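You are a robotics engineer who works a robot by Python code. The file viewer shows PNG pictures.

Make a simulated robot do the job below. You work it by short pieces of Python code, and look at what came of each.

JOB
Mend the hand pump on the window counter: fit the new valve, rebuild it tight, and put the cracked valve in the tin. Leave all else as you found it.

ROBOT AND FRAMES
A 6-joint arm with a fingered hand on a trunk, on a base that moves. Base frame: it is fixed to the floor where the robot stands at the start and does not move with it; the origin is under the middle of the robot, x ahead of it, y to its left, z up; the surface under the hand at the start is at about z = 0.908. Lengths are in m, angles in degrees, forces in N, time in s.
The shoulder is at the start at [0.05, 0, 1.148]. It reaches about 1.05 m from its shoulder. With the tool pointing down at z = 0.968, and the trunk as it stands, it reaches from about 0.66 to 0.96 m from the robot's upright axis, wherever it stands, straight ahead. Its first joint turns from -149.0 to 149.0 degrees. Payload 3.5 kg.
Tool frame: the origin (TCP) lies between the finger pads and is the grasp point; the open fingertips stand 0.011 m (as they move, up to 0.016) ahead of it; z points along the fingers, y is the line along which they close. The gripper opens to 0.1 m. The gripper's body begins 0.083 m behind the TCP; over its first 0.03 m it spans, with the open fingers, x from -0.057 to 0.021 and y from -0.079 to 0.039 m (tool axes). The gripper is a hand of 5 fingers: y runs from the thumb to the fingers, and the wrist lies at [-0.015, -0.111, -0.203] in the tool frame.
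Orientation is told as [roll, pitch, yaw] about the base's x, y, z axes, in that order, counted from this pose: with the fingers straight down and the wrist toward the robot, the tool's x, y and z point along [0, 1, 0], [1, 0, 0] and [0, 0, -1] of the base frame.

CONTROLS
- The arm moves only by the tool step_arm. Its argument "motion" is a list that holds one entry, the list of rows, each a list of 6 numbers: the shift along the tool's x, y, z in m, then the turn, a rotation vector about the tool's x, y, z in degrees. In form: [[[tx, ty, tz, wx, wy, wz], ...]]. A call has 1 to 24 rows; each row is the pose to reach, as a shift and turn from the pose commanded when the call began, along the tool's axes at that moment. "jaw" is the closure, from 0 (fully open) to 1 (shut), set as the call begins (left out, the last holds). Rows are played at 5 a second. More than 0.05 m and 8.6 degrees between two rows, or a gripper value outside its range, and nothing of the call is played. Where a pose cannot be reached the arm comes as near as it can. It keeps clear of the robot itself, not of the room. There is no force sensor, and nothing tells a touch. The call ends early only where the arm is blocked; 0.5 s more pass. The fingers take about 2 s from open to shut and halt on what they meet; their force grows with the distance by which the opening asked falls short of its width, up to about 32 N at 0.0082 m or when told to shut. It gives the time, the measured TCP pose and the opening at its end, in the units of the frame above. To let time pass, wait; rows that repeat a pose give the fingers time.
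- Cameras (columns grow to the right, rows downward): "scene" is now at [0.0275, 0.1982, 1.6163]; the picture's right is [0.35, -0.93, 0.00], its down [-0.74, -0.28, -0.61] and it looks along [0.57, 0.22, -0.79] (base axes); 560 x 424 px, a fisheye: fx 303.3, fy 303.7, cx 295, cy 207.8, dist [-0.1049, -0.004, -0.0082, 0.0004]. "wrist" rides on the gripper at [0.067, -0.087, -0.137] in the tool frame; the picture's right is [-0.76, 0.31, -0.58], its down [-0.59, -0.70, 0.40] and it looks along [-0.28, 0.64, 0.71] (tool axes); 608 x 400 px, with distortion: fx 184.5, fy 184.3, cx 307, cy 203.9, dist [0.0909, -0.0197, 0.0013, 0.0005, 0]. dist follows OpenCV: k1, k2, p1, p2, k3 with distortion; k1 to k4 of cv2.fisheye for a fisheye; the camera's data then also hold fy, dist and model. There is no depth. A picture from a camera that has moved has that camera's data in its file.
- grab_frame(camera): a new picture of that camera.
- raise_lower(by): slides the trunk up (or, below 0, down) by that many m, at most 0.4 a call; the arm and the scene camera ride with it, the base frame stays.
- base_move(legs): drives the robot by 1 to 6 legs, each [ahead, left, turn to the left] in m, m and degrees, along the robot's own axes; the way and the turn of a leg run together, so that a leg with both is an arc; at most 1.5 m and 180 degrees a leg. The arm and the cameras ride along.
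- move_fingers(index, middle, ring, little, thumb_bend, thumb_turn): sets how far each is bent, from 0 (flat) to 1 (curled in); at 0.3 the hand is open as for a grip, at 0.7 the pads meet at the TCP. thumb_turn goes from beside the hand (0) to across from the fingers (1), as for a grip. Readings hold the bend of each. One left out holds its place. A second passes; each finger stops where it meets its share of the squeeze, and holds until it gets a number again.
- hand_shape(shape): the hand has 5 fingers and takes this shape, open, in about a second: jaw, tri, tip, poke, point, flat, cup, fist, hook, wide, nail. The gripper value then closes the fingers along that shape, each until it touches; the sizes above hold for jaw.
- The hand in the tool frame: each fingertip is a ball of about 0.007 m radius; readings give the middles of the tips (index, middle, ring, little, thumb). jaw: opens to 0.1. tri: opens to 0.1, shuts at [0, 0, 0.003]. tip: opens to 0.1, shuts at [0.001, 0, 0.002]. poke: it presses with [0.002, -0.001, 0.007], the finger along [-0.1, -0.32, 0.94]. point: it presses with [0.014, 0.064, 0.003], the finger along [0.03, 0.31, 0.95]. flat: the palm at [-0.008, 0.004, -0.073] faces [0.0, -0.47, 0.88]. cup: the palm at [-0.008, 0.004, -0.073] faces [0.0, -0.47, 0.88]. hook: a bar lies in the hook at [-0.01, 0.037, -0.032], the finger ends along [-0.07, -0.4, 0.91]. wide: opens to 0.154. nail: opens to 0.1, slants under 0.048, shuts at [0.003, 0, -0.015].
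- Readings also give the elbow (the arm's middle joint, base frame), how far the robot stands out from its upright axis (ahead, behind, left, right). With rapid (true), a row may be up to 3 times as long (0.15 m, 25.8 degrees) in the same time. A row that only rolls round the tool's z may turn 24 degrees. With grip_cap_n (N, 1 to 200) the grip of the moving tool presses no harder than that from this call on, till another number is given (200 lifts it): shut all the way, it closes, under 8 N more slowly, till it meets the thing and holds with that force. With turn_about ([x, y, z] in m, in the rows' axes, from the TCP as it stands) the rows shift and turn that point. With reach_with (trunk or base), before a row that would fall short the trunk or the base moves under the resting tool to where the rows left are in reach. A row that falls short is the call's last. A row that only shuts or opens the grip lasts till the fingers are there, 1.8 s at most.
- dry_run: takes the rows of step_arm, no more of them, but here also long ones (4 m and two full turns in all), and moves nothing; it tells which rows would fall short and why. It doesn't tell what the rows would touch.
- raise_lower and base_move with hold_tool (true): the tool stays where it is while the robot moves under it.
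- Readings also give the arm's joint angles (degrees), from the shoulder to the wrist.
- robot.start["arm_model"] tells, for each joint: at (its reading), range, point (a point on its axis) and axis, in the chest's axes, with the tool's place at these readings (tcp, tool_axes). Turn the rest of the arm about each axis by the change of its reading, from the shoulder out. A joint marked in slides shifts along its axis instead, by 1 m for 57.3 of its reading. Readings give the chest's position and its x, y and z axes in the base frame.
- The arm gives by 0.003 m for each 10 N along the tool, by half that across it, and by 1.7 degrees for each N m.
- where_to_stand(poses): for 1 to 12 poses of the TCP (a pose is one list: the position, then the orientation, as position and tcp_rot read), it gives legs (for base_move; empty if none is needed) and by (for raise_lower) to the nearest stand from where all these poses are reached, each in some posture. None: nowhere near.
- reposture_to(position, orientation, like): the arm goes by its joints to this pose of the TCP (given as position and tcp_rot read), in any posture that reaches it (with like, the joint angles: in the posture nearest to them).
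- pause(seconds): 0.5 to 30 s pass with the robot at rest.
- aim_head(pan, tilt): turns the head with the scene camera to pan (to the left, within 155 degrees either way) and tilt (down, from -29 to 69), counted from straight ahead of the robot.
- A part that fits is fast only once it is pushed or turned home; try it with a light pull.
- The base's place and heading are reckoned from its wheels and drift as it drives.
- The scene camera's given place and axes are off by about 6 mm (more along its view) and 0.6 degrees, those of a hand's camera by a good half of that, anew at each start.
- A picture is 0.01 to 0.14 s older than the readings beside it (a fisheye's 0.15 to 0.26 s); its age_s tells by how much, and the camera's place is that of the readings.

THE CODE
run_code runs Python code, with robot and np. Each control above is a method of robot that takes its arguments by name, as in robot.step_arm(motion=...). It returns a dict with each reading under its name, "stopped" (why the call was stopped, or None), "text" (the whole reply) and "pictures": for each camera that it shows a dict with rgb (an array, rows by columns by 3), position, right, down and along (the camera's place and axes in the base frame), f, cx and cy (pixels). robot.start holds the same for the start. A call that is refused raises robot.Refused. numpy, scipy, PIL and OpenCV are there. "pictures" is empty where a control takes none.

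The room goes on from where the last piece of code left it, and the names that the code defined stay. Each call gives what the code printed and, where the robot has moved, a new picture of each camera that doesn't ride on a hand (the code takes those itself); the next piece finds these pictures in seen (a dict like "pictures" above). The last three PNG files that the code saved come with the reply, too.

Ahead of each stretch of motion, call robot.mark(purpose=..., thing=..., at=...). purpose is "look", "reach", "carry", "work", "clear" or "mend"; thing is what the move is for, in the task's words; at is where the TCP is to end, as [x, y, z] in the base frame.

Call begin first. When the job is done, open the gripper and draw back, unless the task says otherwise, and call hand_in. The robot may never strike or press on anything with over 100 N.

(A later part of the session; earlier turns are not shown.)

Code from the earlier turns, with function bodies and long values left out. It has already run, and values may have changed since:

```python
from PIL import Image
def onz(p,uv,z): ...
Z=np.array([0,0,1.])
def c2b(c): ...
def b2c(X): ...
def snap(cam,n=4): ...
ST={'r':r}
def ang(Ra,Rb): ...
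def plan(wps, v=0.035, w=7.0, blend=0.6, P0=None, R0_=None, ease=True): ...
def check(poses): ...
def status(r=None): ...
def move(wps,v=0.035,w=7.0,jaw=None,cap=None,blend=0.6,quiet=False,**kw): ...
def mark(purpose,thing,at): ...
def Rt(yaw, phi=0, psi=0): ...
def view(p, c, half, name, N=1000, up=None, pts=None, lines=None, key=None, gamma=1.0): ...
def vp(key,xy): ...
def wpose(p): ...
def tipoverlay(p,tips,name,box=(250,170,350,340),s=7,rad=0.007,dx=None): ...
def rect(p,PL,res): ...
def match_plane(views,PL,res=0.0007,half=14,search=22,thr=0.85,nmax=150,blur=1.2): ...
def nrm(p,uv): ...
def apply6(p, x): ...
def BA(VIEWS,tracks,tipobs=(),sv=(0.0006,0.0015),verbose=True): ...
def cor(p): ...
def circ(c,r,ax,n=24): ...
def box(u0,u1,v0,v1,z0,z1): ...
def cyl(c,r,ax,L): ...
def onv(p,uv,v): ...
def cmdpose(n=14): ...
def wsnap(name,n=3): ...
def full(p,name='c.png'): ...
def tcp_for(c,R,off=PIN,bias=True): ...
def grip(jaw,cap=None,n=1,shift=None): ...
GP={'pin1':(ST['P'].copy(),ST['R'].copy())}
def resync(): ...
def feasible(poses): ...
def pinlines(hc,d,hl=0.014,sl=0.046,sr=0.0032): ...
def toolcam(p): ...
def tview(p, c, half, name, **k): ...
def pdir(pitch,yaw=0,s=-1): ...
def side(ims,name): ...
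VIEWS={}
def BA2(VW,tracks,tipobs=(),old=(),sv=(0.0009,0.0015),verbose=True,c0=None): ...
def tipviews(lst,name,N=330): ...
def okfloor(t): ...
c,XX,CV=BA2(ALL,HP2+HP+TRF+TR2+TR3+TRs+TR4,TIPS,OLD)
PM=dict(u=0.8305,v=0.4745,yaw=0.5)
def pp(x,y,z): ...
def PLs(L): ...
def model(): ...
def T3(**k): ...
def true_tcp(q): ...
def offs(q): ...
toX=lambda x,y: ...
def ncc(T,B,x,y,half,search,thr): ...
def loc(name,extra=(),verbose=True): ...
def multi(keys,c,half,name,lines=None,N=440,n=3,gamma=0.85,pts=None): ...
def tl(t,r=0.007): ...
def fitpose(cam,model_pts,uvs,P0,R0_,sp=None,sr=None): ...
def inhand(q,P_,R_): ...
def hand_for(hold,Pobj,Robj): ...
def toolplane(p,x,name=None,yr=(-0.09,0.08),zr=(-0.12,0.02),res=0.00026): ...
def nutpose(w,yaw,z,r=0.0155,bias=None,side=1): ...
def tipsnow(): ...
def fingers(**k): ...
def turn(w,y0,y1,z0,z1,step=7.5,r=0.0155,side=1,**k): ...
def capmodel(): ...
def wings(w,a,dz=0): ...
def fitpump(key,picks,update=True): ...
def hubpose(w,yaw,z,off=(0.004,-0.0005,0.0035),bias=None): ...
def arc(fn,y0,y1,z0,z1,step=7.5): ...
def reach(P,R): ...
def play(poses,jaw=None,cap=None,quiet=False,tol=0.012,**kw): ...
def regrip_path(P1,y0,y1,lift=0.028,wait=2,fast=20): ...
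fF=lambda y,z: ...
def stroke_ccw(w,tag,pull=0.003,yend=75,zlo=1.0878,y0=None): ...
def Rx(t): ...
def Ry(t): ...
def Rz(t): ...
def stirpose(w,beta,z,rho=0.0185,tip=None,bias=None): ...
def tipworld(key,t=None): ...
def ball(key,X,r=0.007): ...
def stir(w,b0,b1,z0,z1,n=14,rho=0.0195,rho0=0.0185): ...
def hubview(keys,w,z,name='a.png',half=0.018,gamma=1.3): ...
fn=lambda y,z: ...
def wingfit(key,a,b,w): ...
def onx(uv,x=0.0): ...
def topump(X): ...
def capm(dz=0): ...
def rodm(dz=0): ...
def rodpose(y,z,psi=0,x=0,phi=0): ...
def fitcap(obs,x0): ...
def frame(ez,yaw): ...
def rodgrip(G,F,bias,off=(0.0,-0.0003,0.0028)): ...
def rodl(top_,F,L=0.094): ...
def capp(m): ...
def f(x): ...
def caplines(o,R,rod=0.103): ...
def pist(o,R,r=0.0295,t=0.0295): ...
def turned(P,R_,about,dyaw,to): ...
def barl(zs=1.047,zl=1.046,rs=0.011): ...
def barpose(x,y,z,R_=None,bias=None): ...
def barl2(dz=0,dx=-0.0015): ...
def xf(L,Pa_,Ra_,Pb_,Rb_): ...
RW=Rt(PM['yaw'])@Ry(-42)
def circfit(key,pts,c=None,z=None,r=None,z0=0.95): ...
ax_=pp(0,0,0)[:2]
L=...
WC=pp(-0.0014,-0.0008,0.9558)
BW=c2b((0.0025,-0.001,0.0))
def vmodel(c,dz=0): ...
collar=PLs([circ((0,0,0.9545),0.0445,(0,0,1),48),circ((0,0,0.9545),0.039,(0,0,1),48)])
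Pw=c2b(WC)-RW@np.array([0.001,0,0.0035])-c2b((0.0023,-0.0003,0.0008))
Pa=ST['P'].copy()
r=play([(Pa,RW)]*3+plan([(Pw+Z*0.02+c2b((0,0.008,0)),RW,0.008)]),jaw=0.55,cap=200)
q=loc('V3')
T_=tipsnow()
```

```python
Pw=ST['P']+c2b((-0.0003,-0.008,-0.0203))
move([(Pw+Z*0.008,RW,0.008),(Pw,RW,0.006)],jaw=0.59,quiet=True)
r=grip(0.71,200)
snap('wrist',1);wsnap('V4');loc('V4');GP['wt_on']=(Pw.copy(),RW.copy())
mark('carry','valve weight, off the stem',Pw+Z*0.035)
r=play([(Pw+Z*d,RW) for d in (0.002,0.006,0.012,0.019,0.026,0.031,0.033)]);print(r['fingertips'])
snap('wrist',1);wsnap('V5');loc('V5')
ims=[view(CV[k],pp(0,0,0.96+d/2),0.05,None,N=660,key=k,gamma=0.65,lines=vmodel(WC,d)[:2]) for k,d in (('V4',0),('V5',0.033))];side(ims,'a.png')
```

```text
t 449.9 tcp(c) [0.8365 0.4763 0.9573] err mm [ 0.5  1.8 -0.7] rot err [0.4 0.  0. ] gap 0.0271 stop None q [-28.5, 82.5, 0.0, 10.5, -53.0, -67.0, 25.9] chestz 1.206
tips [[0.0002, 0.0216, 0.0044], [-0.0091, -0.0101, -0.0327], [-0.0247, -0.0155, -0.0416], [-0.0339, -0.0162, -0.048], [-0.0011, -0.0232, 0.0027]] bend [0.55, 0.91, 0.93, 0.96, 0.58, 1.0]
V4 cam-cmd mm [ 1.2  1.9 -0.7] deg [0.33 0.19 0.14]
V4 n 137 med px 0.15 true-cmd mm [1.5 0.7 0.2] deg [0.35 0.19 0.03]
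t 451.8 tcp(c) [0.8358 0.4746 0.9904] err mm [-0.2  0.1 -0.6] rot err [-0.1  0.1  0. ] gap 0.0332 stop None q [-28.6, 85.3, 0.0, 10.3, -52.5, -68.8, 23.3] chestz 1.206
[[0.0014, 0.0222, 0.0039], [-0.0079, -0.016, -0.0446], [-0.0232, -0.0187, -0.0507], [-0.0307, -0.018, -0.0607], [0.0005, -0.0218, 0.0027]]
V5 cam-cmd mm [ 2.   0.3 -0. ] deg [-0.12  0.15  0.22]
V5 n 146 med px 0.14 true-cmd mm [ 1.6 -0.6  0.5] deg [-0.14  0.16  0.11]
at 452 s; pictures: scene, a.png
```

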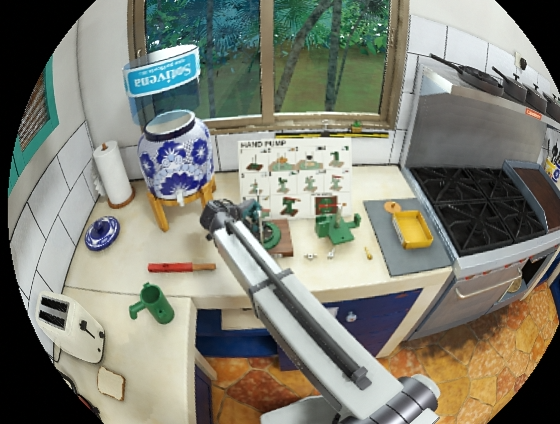

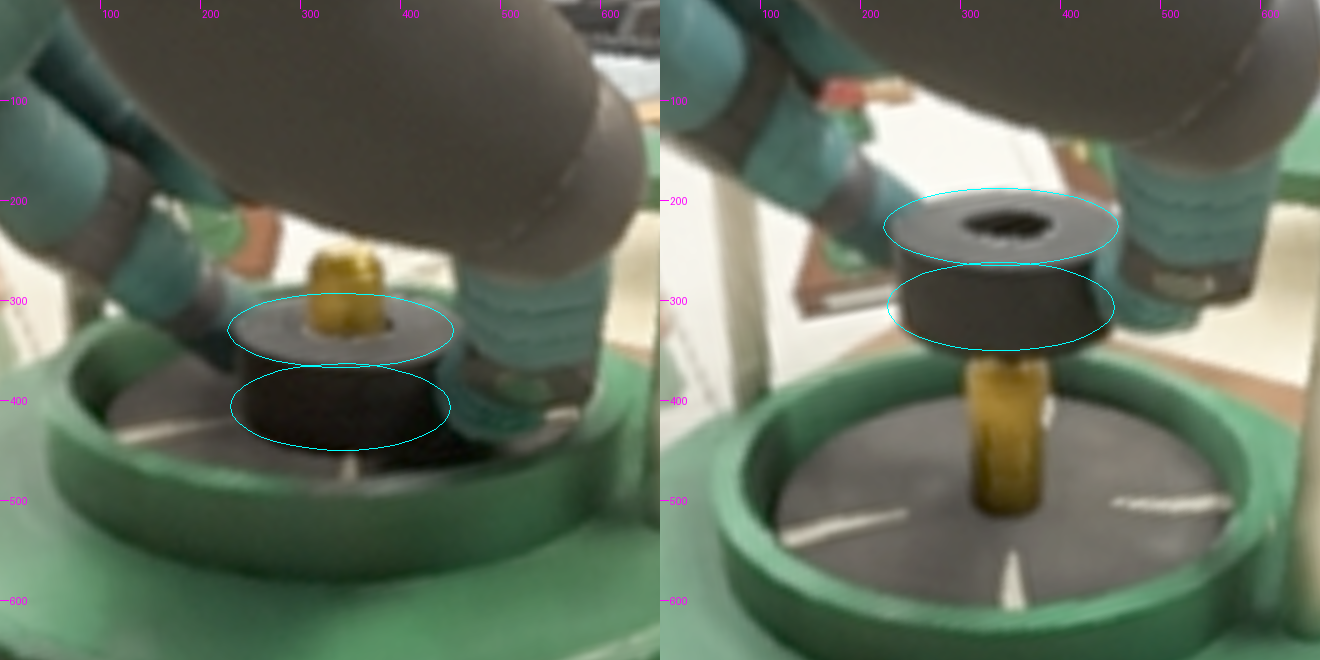

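```python
WXY=np.array([0.695,0.46])
Pd=Pw+c2b(np.r_[WXY-WC[:2],-0.0445])
mark('carry','valve weight, to the counter',Pd)
Pa=ST['P'].copy()
ps=plan([(Pa+c2b((-0.002,0.058,0.003)),RW,0.02),(Pa+c2b((-0.085,0.062,0.0)),RW,0.028),(Pd+c2b((0,0.008,0.04)),RW,0.028),(Pd+Z*0.012,RW,0.015),(Pd+Z*0.003,RW,0.006)])
print(check(ps));r=play(ps);print(r['fingertips'])
snap('wrist',1);wsnap('V6');q=loc('V6')
P5,R5=true_tcp(CV['V5']);P_,R_=true_tcp(q)
Lw=xf(vmodel(WC+[-0.0003,-0.0003,0],0.0325)[:2],P5,R5,P_,R_);print(np.mean(Lw[1],0))
view(q,np.r_[WXY,0.915],0.045,'a.png',N=700,key='V6',gamma=0.65,lines=Lw)
```

```text
rows 14; pan -37..-29 lift 76..86 slide 3.4..11.4 r4 -56..-53 pitch -75..-68 r6 24..35
t 455.1 tcp(c) [0.6923 0.4617 0.9177] err mm [ 0.  -0.2  1.2] rot err [-0.1  0.1  0. ] gap 0.028 stop None q [-34.6, 76.3, 0.0, 3.6, -55.8, -68.4, 34.9] chestz 1.206
[[0.0001, 0.0211, 0.0045], [-0.0075, -0.0155, -0.0433], [-0.0232, -0.0187, -0.0507], [-0.0325, -0.0174, -0.0592], [0.001, -0.0223, 0.0032]]
V6 cam-cmd mm [1.2 1.3 0.2] deg [-0.04  0.14  0.17]
V6 n 182 med px 0.13 true-cmd mm [1.5 0.2 1.2] deg [-0.16  0.17  0.07]
[0.6941 0.4605 0.9067]
at 455 s; pictures: scene, a.png
```

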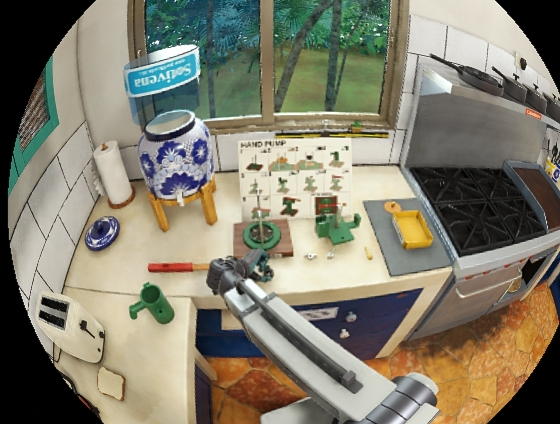

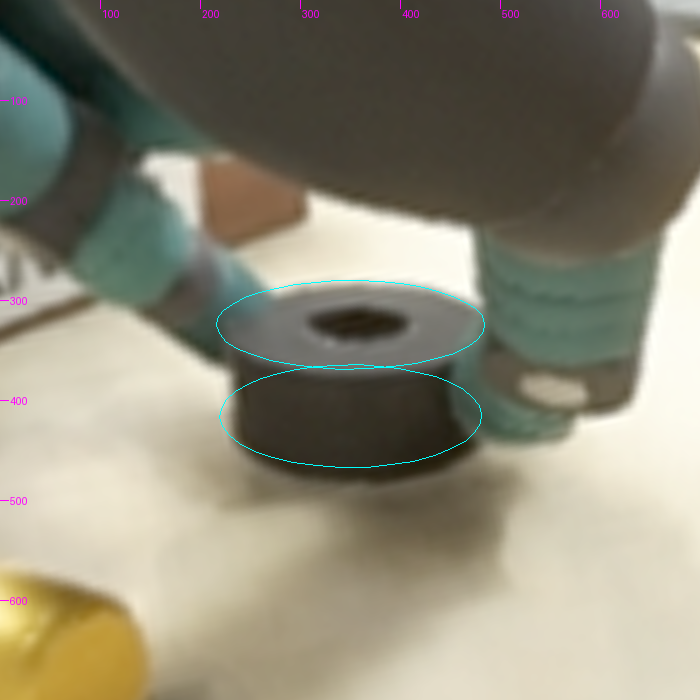

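```python
Pa=ST['P']-Z*0.0024;play([(Pa,RW)],quiet=True);GP['wt_down']=(Pa.copy(),RW.copy())
mark('clear','valve weight',Pa+Z*0.03)
play([(Pa,RW)]*2,jaw=0.59,quiet=True)
wsnap('V7');loc('V7')
sb=b2c(onz(*vp('V5',(347,503)),0.948));print(topump(sb))
SC=np.r_[pp(-0.002,-0.001,0)[:2],0.9645]
Ps=c2b(SC)-RW@np.array([0.0005,0,0.003])-c2b((0.0016,-0.0002,0.0005))
mark('reach','cracked valve',Ps)
ps=plan([(Pa+c2b((0,0.006,0.028)),RW,0.015),(Ps+c2b((-0.085,0.06,0.025)),RW,0.032),(Ps+c2b((-0.004,0.058,0.025)),RW,0.028),(Ps+c2b((0,0.016,0.012)),RW,0.014)])
play(ps[:6],quiet=True);r=play(ps[6:],jaw=0.76)
snap('wrist',1);q=wsnap('V8');q=loc('V8');T_=tipsnow();print(T_[[0,4]],[topump(tipworld('V8',t)) for t in T_[[0,4]]])
def stem(c,z0=0.948): return [circ((c[0],c[1],z0+z),r_,(0,0,1),36) for z,r_ in ((0,0.006),(0.024,0.006),(0,0.037))]
a=view(q,pp(0,0,0.962),0.05,None,N=800,key='V8',gamma=0.65,lines=stem(SC)+[ball('V8',tipworld('V8',t)) for t in T_[[0,4]]])
b=view(CV['V7'],np.r_[WXY,0.915],0.045,None,N=500,key='V7',gamma=0.65,lines=vmodel(np.array([0.694,0.4605]),-0.0445)[:2]);side([a,b],'a.png')
```

```text
V7 cam-cmd mm [2.  0.4 1.3] deg [-0.08  0.03  0.18]
V7 n 184 med px 0.12 true-cmd mm [1.4 0.5 1. ] deg [-0.16  0.13  0.1 ]
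[-0.0041  0.0015  0.948 ]
t 461.2 tcp(c) [0.8368 0.4895 0.9773] err mm [ 0.4 -0.7 -1.3] rot err [-0.1  0.1  0. ] gap 0.0231 stop None q [-29.8, 84.3, 0.0, 10.8, -53.0, -69.1, 25.0] chestz 1.206
V8 cam-cmd mm [ 1.8  2.6 -0.3] deg [-0.09  0.08  0.27]
V8 n 124 med px 0.14 true-cmd mm [ 1.7  0.2 -0.3] deg [-0.18  0.14  0.12]
[[-0.0003  0.0197  0.0037]
 [ 0.0006 -0.0192  0.0029]] [array([0.0185, 0.0143, 0.9757]), array([-0.0204,  0.0155,  0.9758])]
at 461 s; pictures: scene, a.png
```

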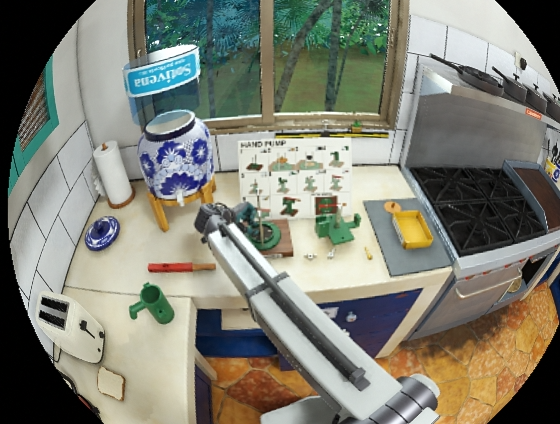

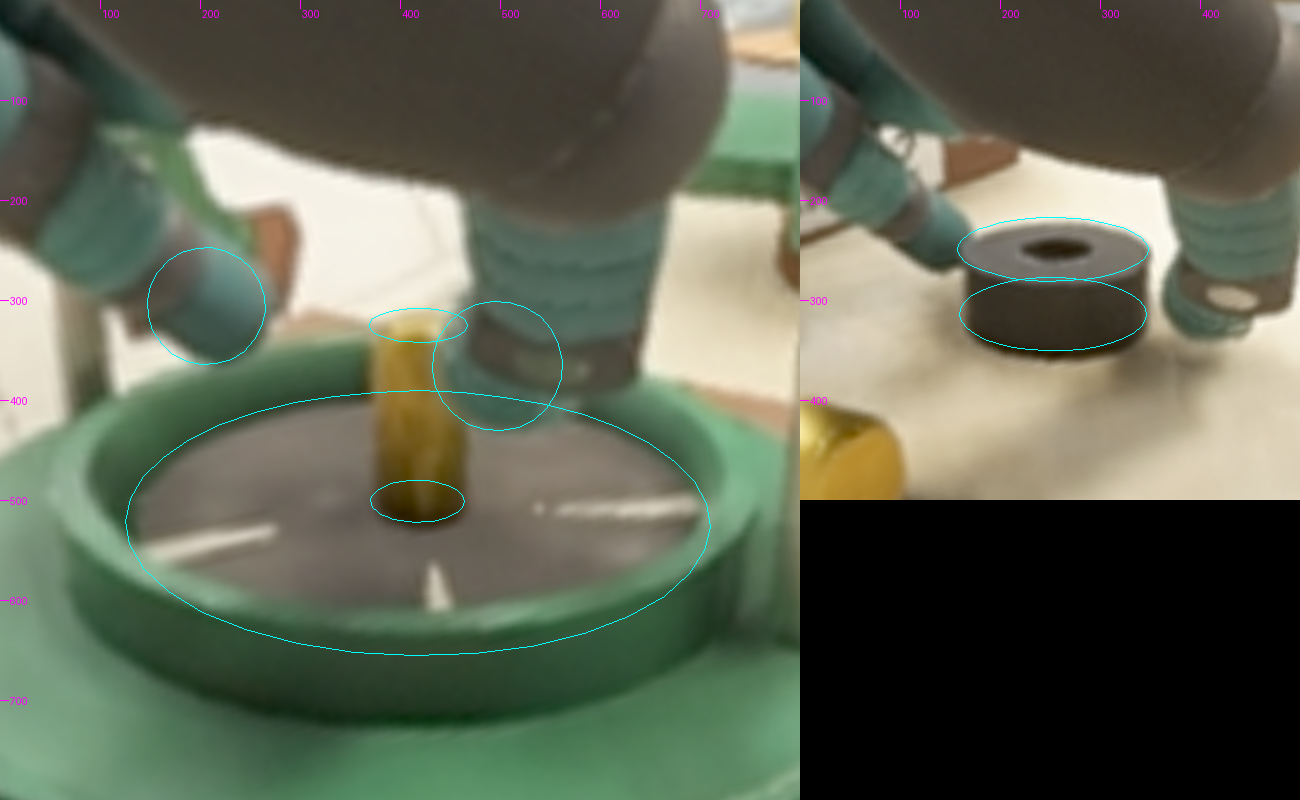

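```python
Ps=ST['P']+c2b((-0.0016+0.0006,-0.0150,-0.0112))
move([(Ps,RW,0.006)],jaw=0.80,quiet=True)
r=grip(0.915,200)
snap('wrist',1);wsnap('V9');loc('V9');GP['valve_on']=(Ps.copy(),RW.copy())
mark('carry','cracked valve, out of its seat',Ps+Z*0.03)
r=play([(Ps+Z*d,RW) for d in (0.002,0.006,0.012,0.018,0.022)]);print(r['fingertips'])
snap('wrist',1);wsnap('V10');loc('V10')
SC=np.r_[pp(-0.0025,-0.0003,0)[:2],0.9645]
ims=[view(CV[k],pp(0,0,0.96+d/2),0.055,None,N=660,key=k,gamma=0.65,lines=stem(SC,0.948+d)) for k,d in (('V9',0),('V10',0.022))];side(ims,'a.png')
```

```text
t 464.0 tcp(c) [0.8361 0.4751 0.9661] err mm [ 0.7 -0.1 -1.3] rot err [-0.1  0.1  0. ] gap 0.0076 stop None q [-28.6, 83.3, 0.0, 10.4, -53.2, -67.7, 25.1] chestz 1.206
tips [[0.001, 0.0133, 0.003], [-0.0093, -0.0145, -0.038], [-0.0231, -0.019, -0.0475], [-0.0309, -0.0175, -0.0569], [0.001, -0.0069, 0.0006]] bend [0.65, 0.95, 0.98, 1.0, 0.68, 1.0]
V9 cam-cmd mm [2.2 0.6 0.9] deg [-0.13  0.05  0.34]
V9 n 145 med px 0.14 true-cmd mm [ 1.9 -0.9  1. ] deg [-0.12  0.06  0.21]
t 465.5 tcp(c) [0.836  0.476  0.9885] err mm [ 0.6  0.8 -0.9] rot err [-0.1  0.1  0. ] gap 0.0074 stop None q [-28.7, 85.2, 0.0, 10.3, -52.6, -68.8, 23.6] chestz 1.206
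[[0.001, 0.0133, 0.003], [-0.0077, -0.0145, -0.0422], [-0.0231, -0.0179, -0.0494], [-0.0322, -0.017, -0.0568], [0.0006, -0.0081, 0.0027]]
V10 cam-cmd mm [ 1.8  1.3 -0.1] deg [-0.14  0.19  0.16]
V10 n 145 med px 0.14 true-cmd mm [1.4 0.4 0.3] deg [-0.13  0.19  0.05]
at 465 s; pictures: scene, a.png
```

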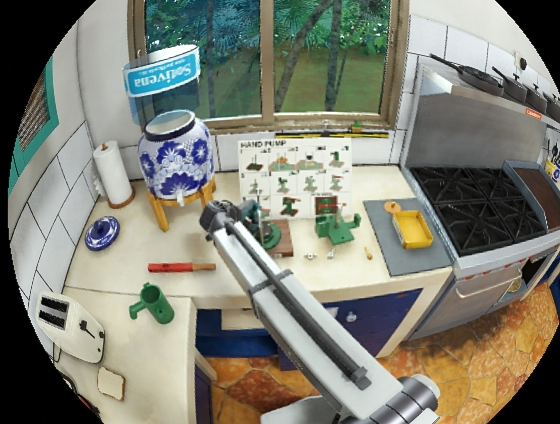

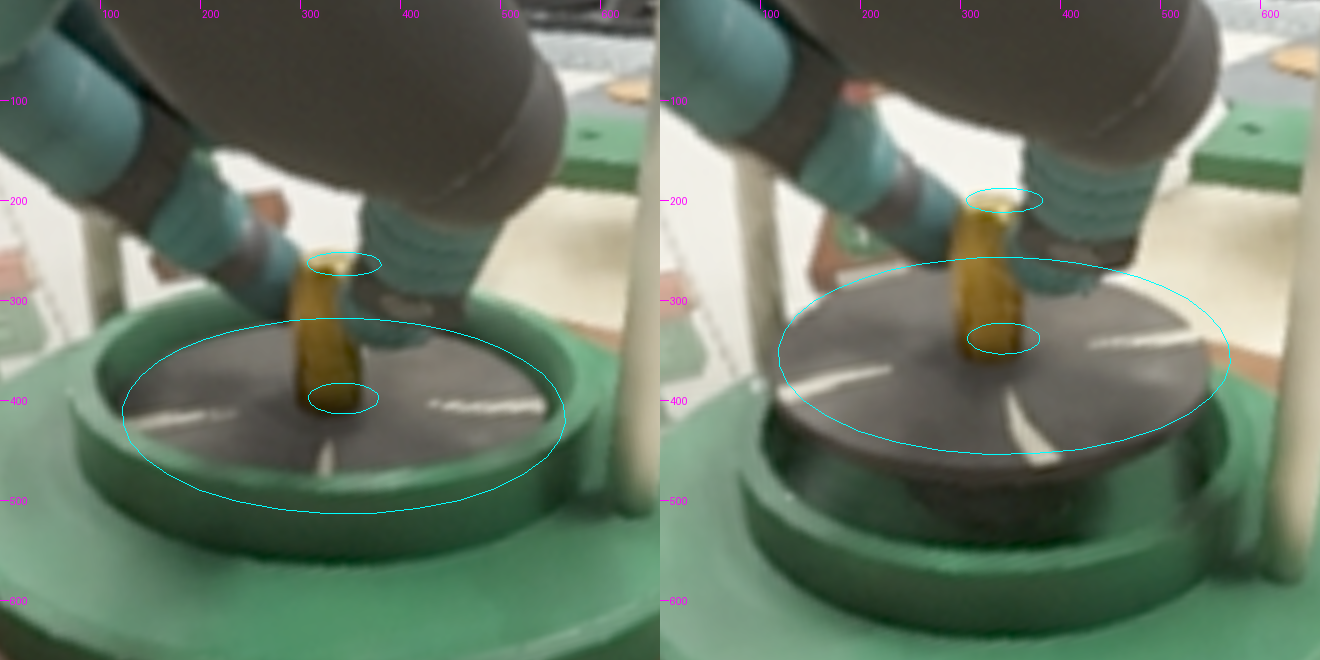

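```python
CV['sv10']=cor(snap('scene',10))
a=view(CV['sv10'],np.array([0.86,-0.06,0.92]),0.14,None,N=660,key='sv10')
b=view(CV['C30'],np.array([0.86,-0.06,0.92]),0.14,None,N=660,key='C30t')
c_=view(CV['S33'],np.array([0.86,-0.06,0.92]),0.14,None,N=660,key='S33t')
d=view(CV['S24'],np.array([0.86,-0.06,0.92]),0.14,None,N=660,key='S24t')
im=Image.new('RGB',(1320,1320))
for i,x_ in enumerate((a,b,c_,d)): im.paste(x_,(660*(i%2),660*(i//2)))
im.save('a.png')
```

```text
at 465 s; pictures: a.png
```

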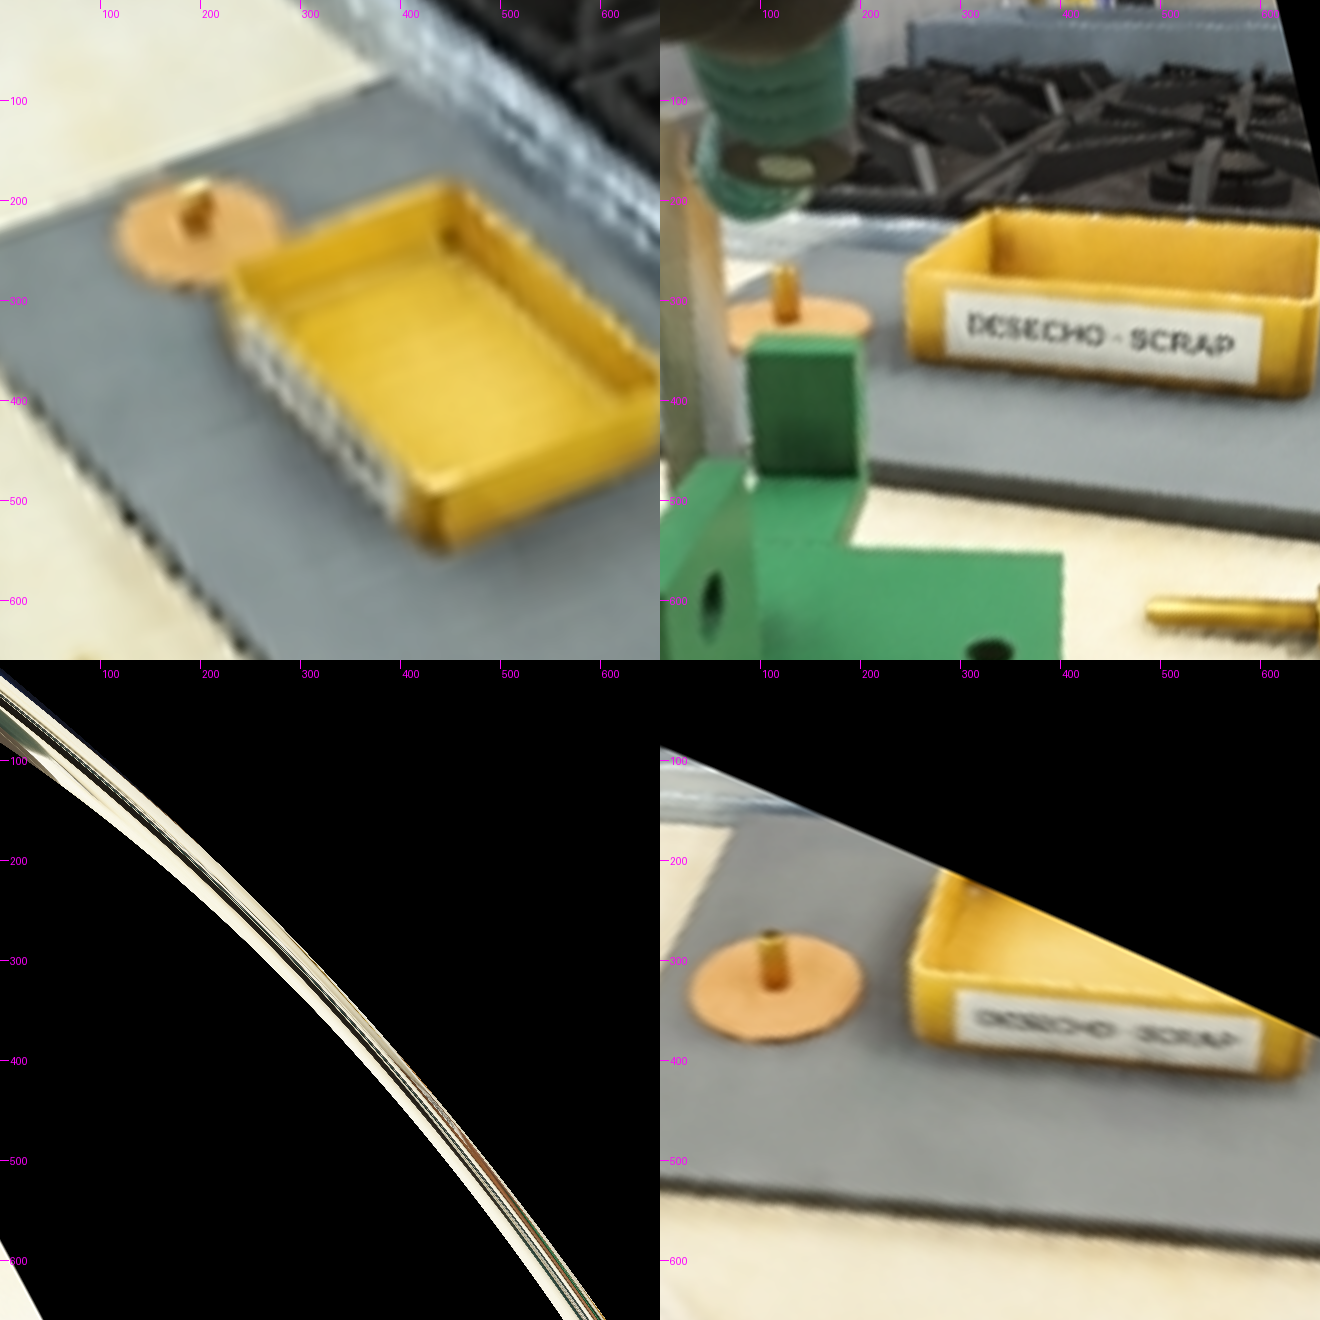

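```python
print('stem top',T3(sv10=(196,184),C30t=(126,264),S24t=(110,272)))
print('stem base',T3(sv10=(197,230),C30t=(127,318),S24t=(115,325)))
print('tin BL top',T3(sv10=(226,270),C30t=(250,268),S24t=(253,303)))
print('tin BR top',T3(sv10=(447,180),C30t=(332,210)))
print('tin FL top',T3(sv10=(432,490),C30t=(650,298)))
print('tin FL bottom',T3(sv10=(438,552),C30t=(642,395),S24t=(635,417)))
print('FR',b2c(onz(*vp('sv10',(672,378)),0.945)))
for k,xy in (('C30t',(300,478)),('S24t',(300,547))): print([b2c(onz(*vp(k,xy),z)) for z in (0.9085,0.9095)])
```

```text
stem top (array([ 0.95  , -0.0521,  0.9456]), np.float64(0.9))
stem base (array([ 0.9497, -0.0506,  0.9206]), np.float64(0.5))
tin BL top (array([ 0.8846, -0.0252,  0.9549]), np.float64(1.1))
tin BR top (array([ 0.8787, -0.1344,  0.9554]), np.float64(0.1))
tin FL top (array([ 0.731 , -0.0175,  0.9548]), np.float64(1.4))
tin FL bottom (array([ 0.7319, -0.0226,  0.9167]), np.float64(0.4))
FR [ 0.7338 -0.1401  0.945 ]
[array([0.8391, 0.0582, 0.9085]), array([0.8385, 0.0602, 0.9095])]
[array([0.8563, 0.0575, 0.9085]), array([0.8561, 0.0585, 0.9095])]
at 465 s; pictures: none, as the robot has not moved
```

```python
PIN_=np.array([0.0008,0.0025,0.003]);BV=c2b((0.0015,0,0.0004))
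def vpose(X,yaw=None,tilt=42):
    R_=Rt(PM['yaw'] if yaw is None else yaw)@Ry(-tilt);return c2b(X)-R_@PIN_-BV,R_
w=[vpose((0.838,0.54,0.99))+(0.02,),vpose((0.725,0.54,1.0))+(0.03,),vpose((0.718,0.38,1.025))+(0.04,),vpose((0.775,0.20,1.045))+(0.042,),vpose((0.80,-0.03,1.025),12)+(0.042,),vpose((0.805,-0.078,0.995),14)+(0.025,),vpose((0.805,-0.078,0.955),14)+(0.015,)]
mark('carry','cracked valve, into the tin',w[-1][0]-Z*0.014)
ps=plan(w,blend=0.8);print(check(ps));r=play(ps);print(r['fingertips'])
snap('wrist',1);wsnap('V11');q=loc('V11');CV.setdefault('V11',q)
view(q,np.array([0.84,-0.07,0.93]),0.13,'a.png',N=1000,key='V11',gamma=0.9,lines=box(0.728,0.885,-0.134,-0.021,0.916,0.955)+stem((0.805,-0.078),0.9385)+stem((0.950,-0.051),0.9206))
```

```text
rows 28; pan -38..27 lift 82..90 slide 1.2..11.6 r4 -54..-0 pitch -77..-28 r6 -56..29
t 472.7 tcp(c) [ 0.8001 -0.077   0.9561] err mm [-0.6  0.3 -1.3] rot err [-0.1  0.1 -0.2] gap 0.0084 stop None q [26.3, 81.4, 0.0, 6.7, -1.3, -27.8, -54.8] chestz 1.2052
[[0.0006, 0.0145, 0.0026], [-0.0086, -0.013, -0.0343], [-0.0229, -0.0163, -0.0432], [-0.0332, -0.0156, -0.0516], [-0.0005, -0.0094, 0.0035]]
V11 cam-cmd mm [ 0.1  1.3 -1.4] deg [-0.12  0.19 -0.03]
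V11 no card
at 473 s; pictures: scene, a.png
```

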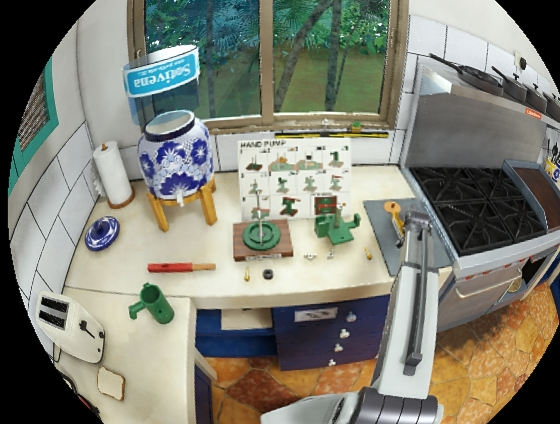

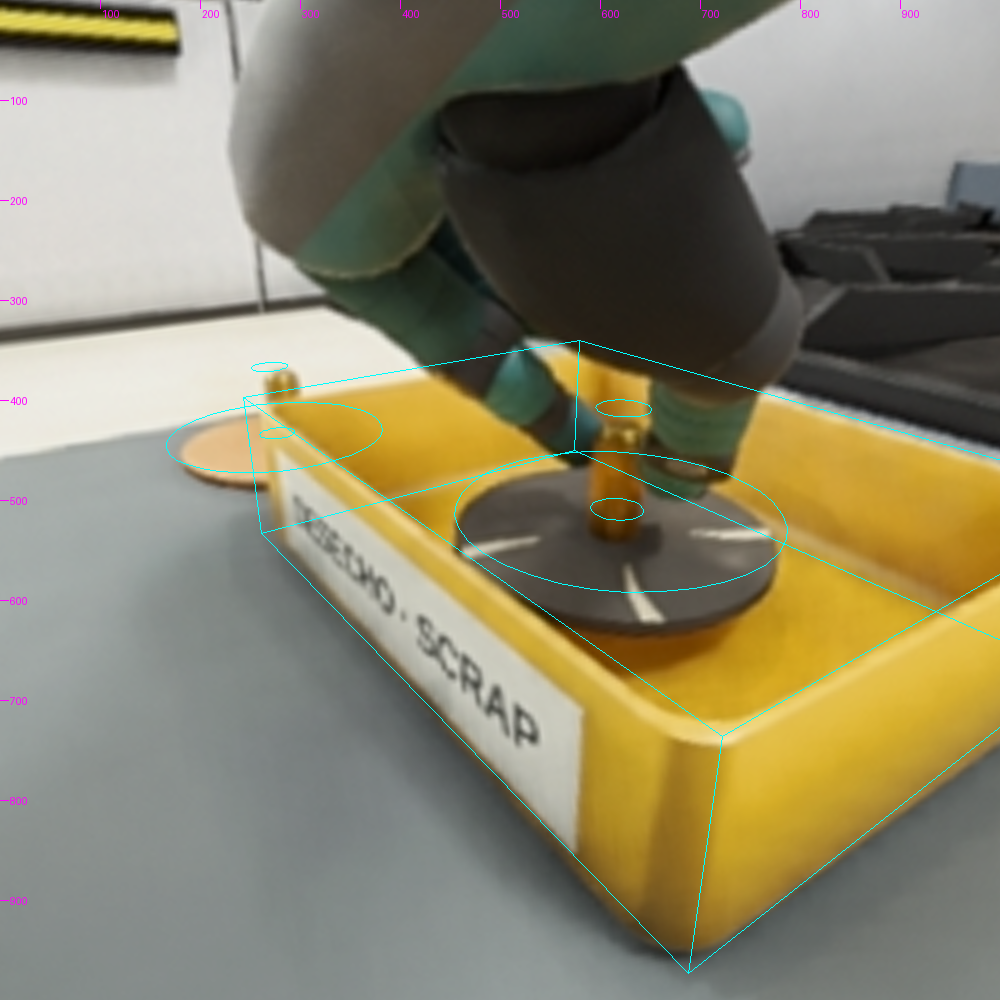

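```python
Pa,Ra=ST['P'].copy(),ST['R'].copy()
play([(Pa-Z*d,Ra) for d in (0.003,0.008,0.0115)],quiet=True);Pa=ST['P'].copy()
mark('clear','cracked valve',Pa+Z*0.05)
play([(Pa,Ra)]*2,jaw=0.72,quiet=True)
wsnap('V12');CV['V12']=cor(VIEWS['V12'])
NV=np.array([0.950,-0.053,0.9335])
Pn,Rn=vpose(NV,8,40)
mark('reach','new valve',Pn)
ps=plan([(Pa+Z*0.045,Ra,0.018),(Pn+c2b((-0.04,0.012,0.06)),Rn,0.028),(Pn+c2b((-0.003,0.012,0.034)),Rn,0.015)]);print(check(ps));play(ps)
snap('wrist',1);wsnap('V13');q=loc('V13');CV.setdefault('V13',q);T_=tipsnow()
a=view(CV['V12'],np.array([0.805,-0.078,0.93]),0.07,None,N=500,key='V12',gamma=0.9)
b=view(q,NV+[-0.02,0,0.005],0.085,None,N=860,key='V13',gamma=0.9,lines=box(0.728,0.885,-0.134,-0.021,0.916,0.955)[1:2]+stem(NV,0.918)+[ball('V13',tipworld('V13',t)) for t in T_[[0,4]]]);side([a,b],'a.png')
CV['sv13']=cor(snap('scene',8));view(CV['sv13'],np.array([0.86,-0.04,0.95]),0.16,'b.png',N=800,key='sv13')
```

```text
V12 cam-cmd mm [ 1.6  0.8 -1.6] deg [-0.05  0.1  -0.1 ]
rows 11; pan 18..27 lift 81..86 slide 6.6..13.6 r4 -20..-0 pitch -36..-28 r6 -56..-29
t 478.6 tcp(c) [ 0.9427 -0.0402  0.9687] err mm [-0.1 -0.2 -1.2] rot err [ 0.  -0.3  0. ] gap 0.0301 stop None q [17.6, 84.2, 0.0, 13.6, -19.9, -34.3, -28.9] chestz 1.2052
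V13 cam-cmd mm [1.7 1.9 0.2] deg [-0.04 -0.22  0.16]
V13 no card
at 479 s; pictures: scene, a.png, b.png
```

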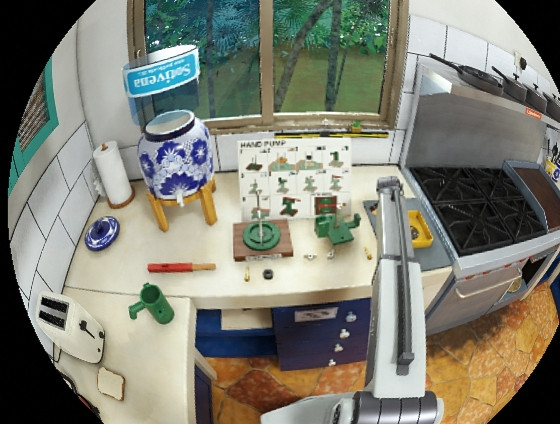

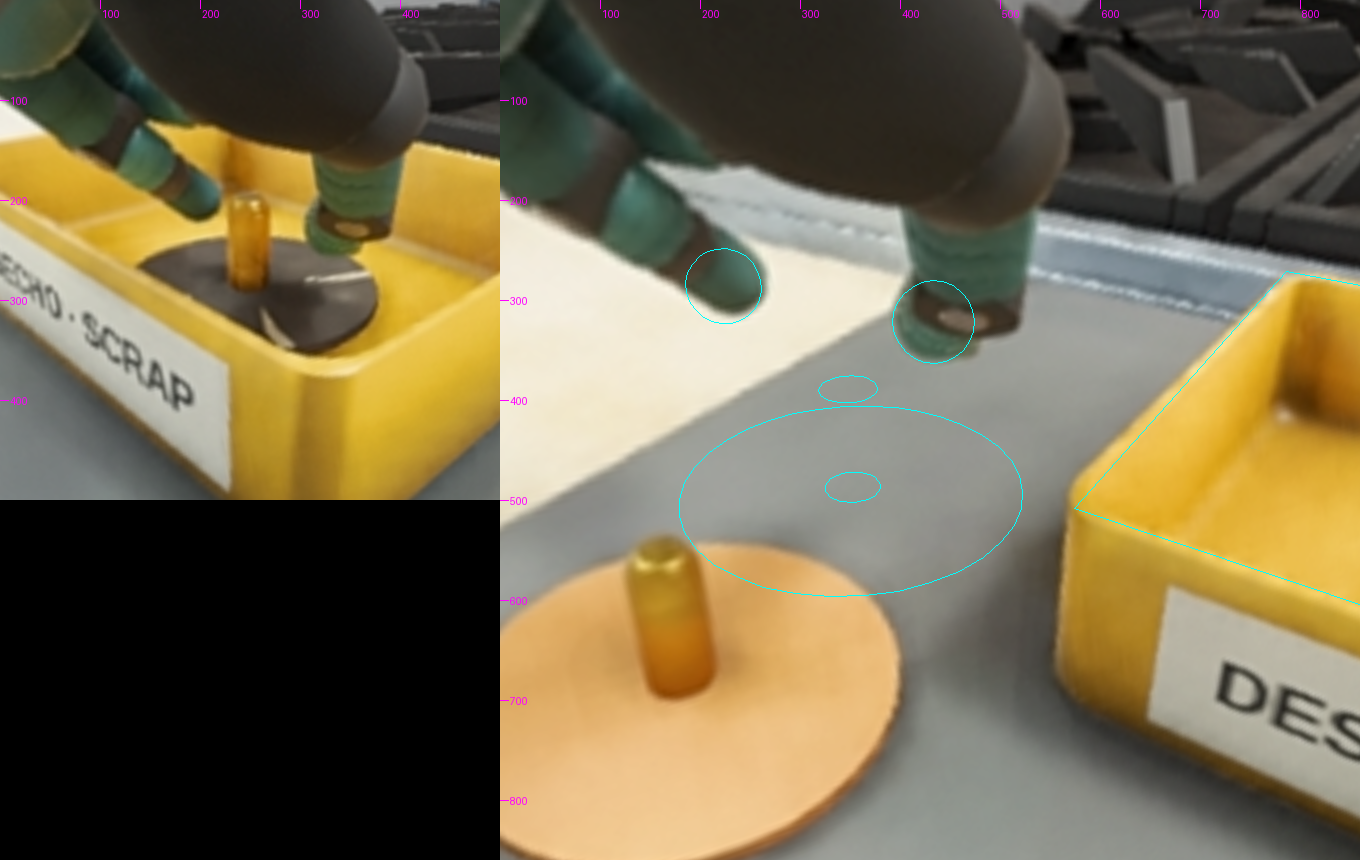

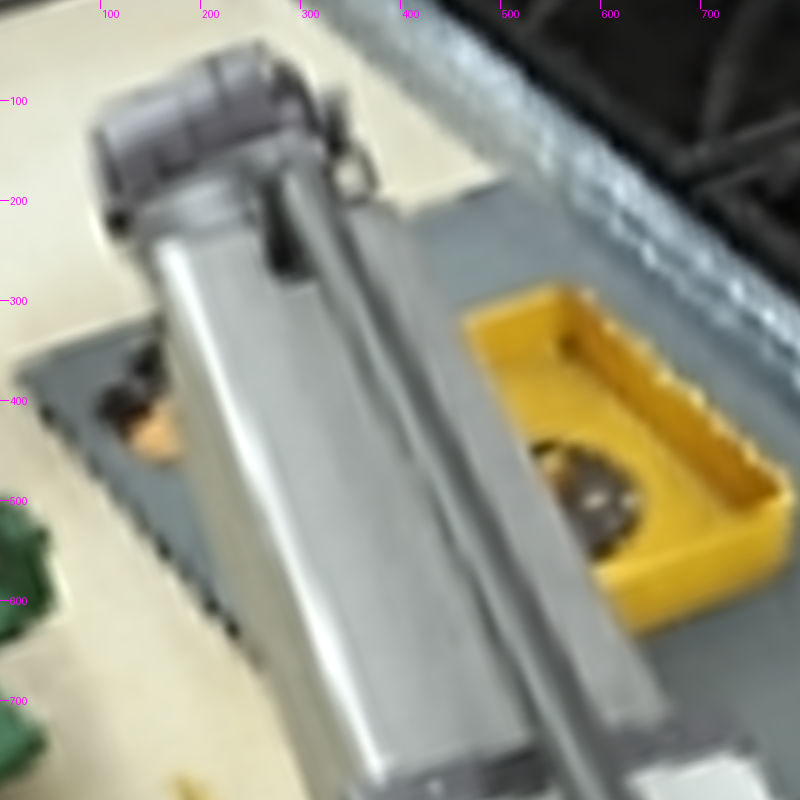

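```python
ims=[view(CV[k],np.array([0.95,-0.03,0.925]),0.09,None,N=440,key=k+'n',gamma=0.9,lines=stem((0.95,-0.051),0.9206)) for k in ('V11','V12','V13')];side(ims,'a.png')
Image.fromarray(CV['V13']['rgb']).resize((1216,800),Image.BICUBIC).save('b.png')
for z in (0.914,0.917,0.920): print(b2c(onz(*vp('V13',(182,678)),z)),b2c(onz(*vp('V13',(160,555)),z+0.025)))
print(b2c(CV['V13']['position']))
```

```text
[0.9427 0.0061 0.914 ] [0.9443 0.005  0.939 ]
[0.9402 0.0081 0.917 ] [0.941  0.0076 0.942 ]
[0.9376 0.0101 0.92  ] [0.9377 0.0102 0.945 ]
[0.8408 0.0862 1.0335]
at 479 s; pictures: a.png, b.png
```

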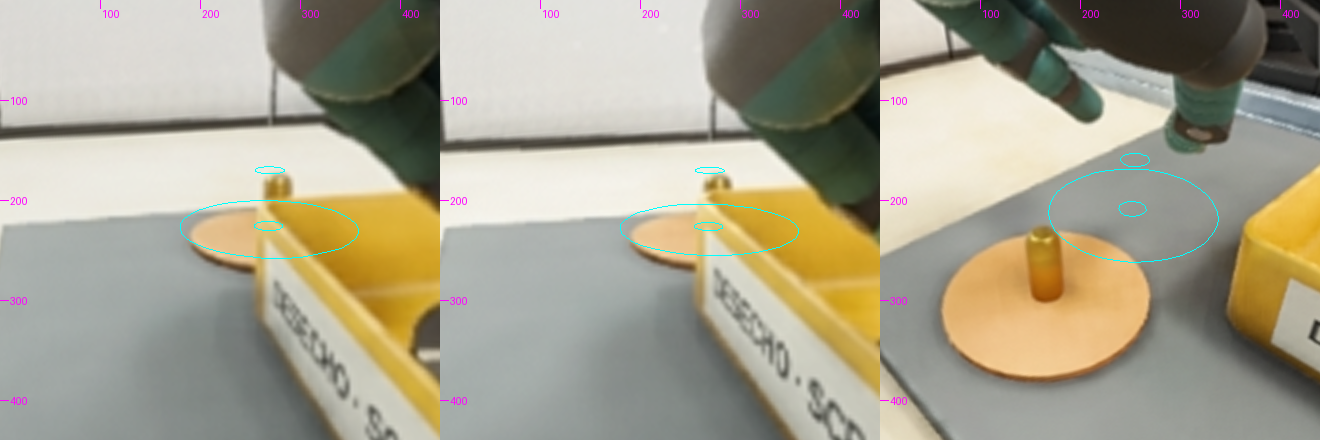

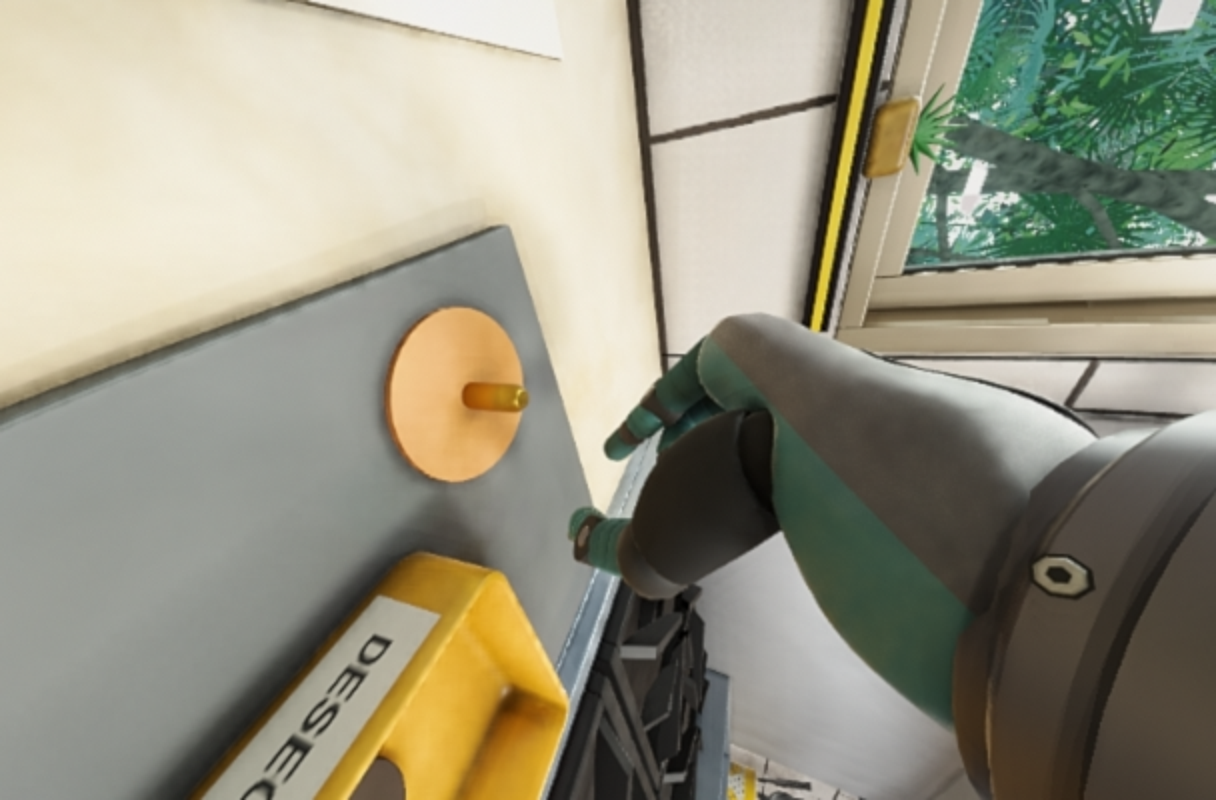

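```python
NV=np.array([0.9415,0.007,0.930])
Pn,Rn=vpose(NV,34,40)
mark('reach','new valve',Pn)
Ph=Pn+Z*0.024+c2b((-0.004,0.005,0))
ps=plan([(Ph+Z*0.012,Rn,0.016),(Ph,Rn,0.008)],w=6);print(check(ps));play(ps,jaw=0.76)
snap('wrist',1);q=wsnap('V14');CV['V14']=q;T_=tipsnow()
view(q,NV+[0,0,0.0],0.06,'a.png',N=900,key='V14',gamma=0.9,lines=stem(NV,0.916)+[ball('V14',tipworld('V14',t)) for t in T_[[0,4]]])
print([tipworld('V14',t) for t in T_[[0,4]]])
```

```text
rows 8; pan 18..20 lift 83..84 slide 11.7..13.4 r4 -17..21 pitch -34..-32 r6 -81..-33
t 480.5 tcp(c) [0.9328 0.0116 0.9554] err mm [-0.4 -0.1 -1. ] rot err [ 0.1 -0.1 -0. ] gap 0.0278 stop None q [19.8, 82.8, 0.0, 11.7, 20.8, -33.1, -80.7] chestz 1.2052
V14 cam-cmd mm [ 2.4  1.6 -0.6] deg [0.02 0.06 0.21]
[array([0.9521, 0.0226, 0.9524]), array([0.9203, 0.001 , 0.9544])]
at 481 s; pictures: scene, a.png
```

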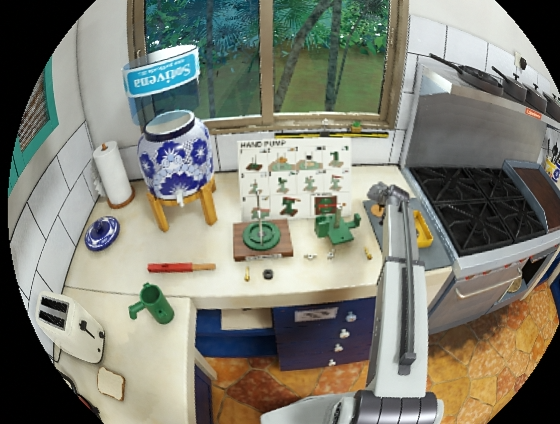

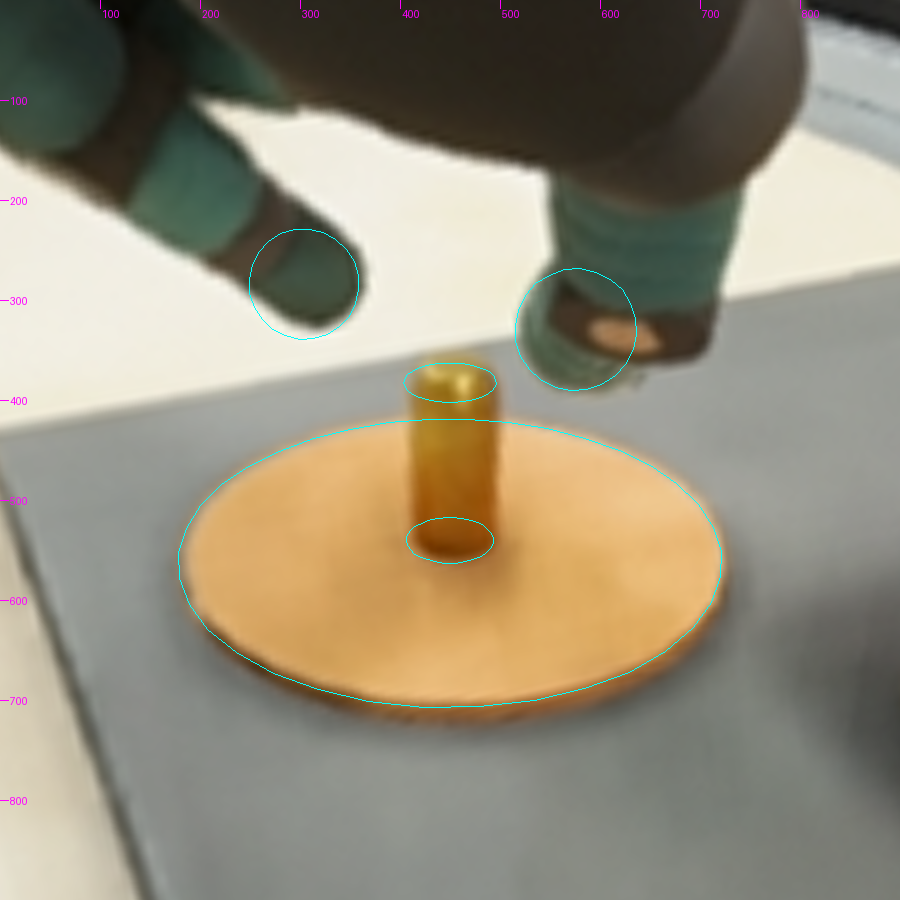

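```python
print(T3(V13=(182,678),V14=(454,539)),T3(V13=(160,552),V14=(453,366)))
tc_=(tipworld('V14',T_[0])+tipworld('V14',T_[4]))/2
tgt=np.array([0.9415,0.0066,0.9272])-b2c(Rn[:,1])*0.0012
Pn=ST['P']+c2b(tgt-tc_)
move([(Pn+Z*0.01,Rn,0.008),(Pn,Rn,0.006)],jaw=0.80,quiet=True)
r=grip(0.935,200)
snap('wrist',1);CV['V15']=wsnap('V15')
mark('carry','new valve, off the mat',Pn+Z*0.03)
r=play([(Pn+Z*d,Rn) for d in (0.002,0.006,0.012,0.018,0.022)]);print(r['fingertips'])
snap('wrist',1);CV['V16']=wsnap('V16')
ims=[view(CV[k],NV+[0,0,d/2],0.055,None,N=660,key=k,gamma=0.9,lines=stem(NV,0.916+d)) for k,d in (('V15',0),('V16',0.022))];side(ims,'a.png')
```

```text
(array([0.9413, 0.0069, 0.9159]), np.float64(0.4)) (array([0.9418, 0.0066, 0.9419]), np.float64(0.2))
t 483.1 tcp(c) [0.9356 0.0067 0.9296] err mm [-1.9  0.9 -0.6] rot err [ 0.1 -0.2 -0. ] gap 0.0088 stop None q [20.1, 80.8, 0.0, 12.2, 22.5, -31.3, -82.7] chestz 1.2052
tips [[0.0011, 0.0101, 0.0028], [-0.0086, -0.0163, -0.0485], [-0.0234, -0.0189, -0.0545], [-0.0316, -0.0171, -0.062], [0.0019, -0.0091, 0.0014]] bend [0.67, 1.0, 1.0, 1.0, 0.66, 1.0]
V15 cam-cmd mm [1.5 1.8 0.4] deg [ 0.14 -0.14  0.1 ]
t 484.6 tcp(c) [0.937  0.0064 0.952 ] err mm [-0.5  0.6 -0.2] rot err [0. 0. 0.] gap 0.0075 stop None q [20.1, 82.7, 0.0, 12.1, 21.3, -33.1, -81.4] chestz 1.2059
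[[0.0024, 0.0111, 0.0028], [-0.0071, -0.0164, -0.0466], [-0.0231, -0.0189, -0.0526], [-0.0321, -0.0169, -0.0614], [0.0014, -0.0091, 0.0021]]
V16 cam-cmd mm [1.2 1.1 1.4] deg [-0.06  0.06  0.1 ]
at 485 s; pictures: scene, a.png
```

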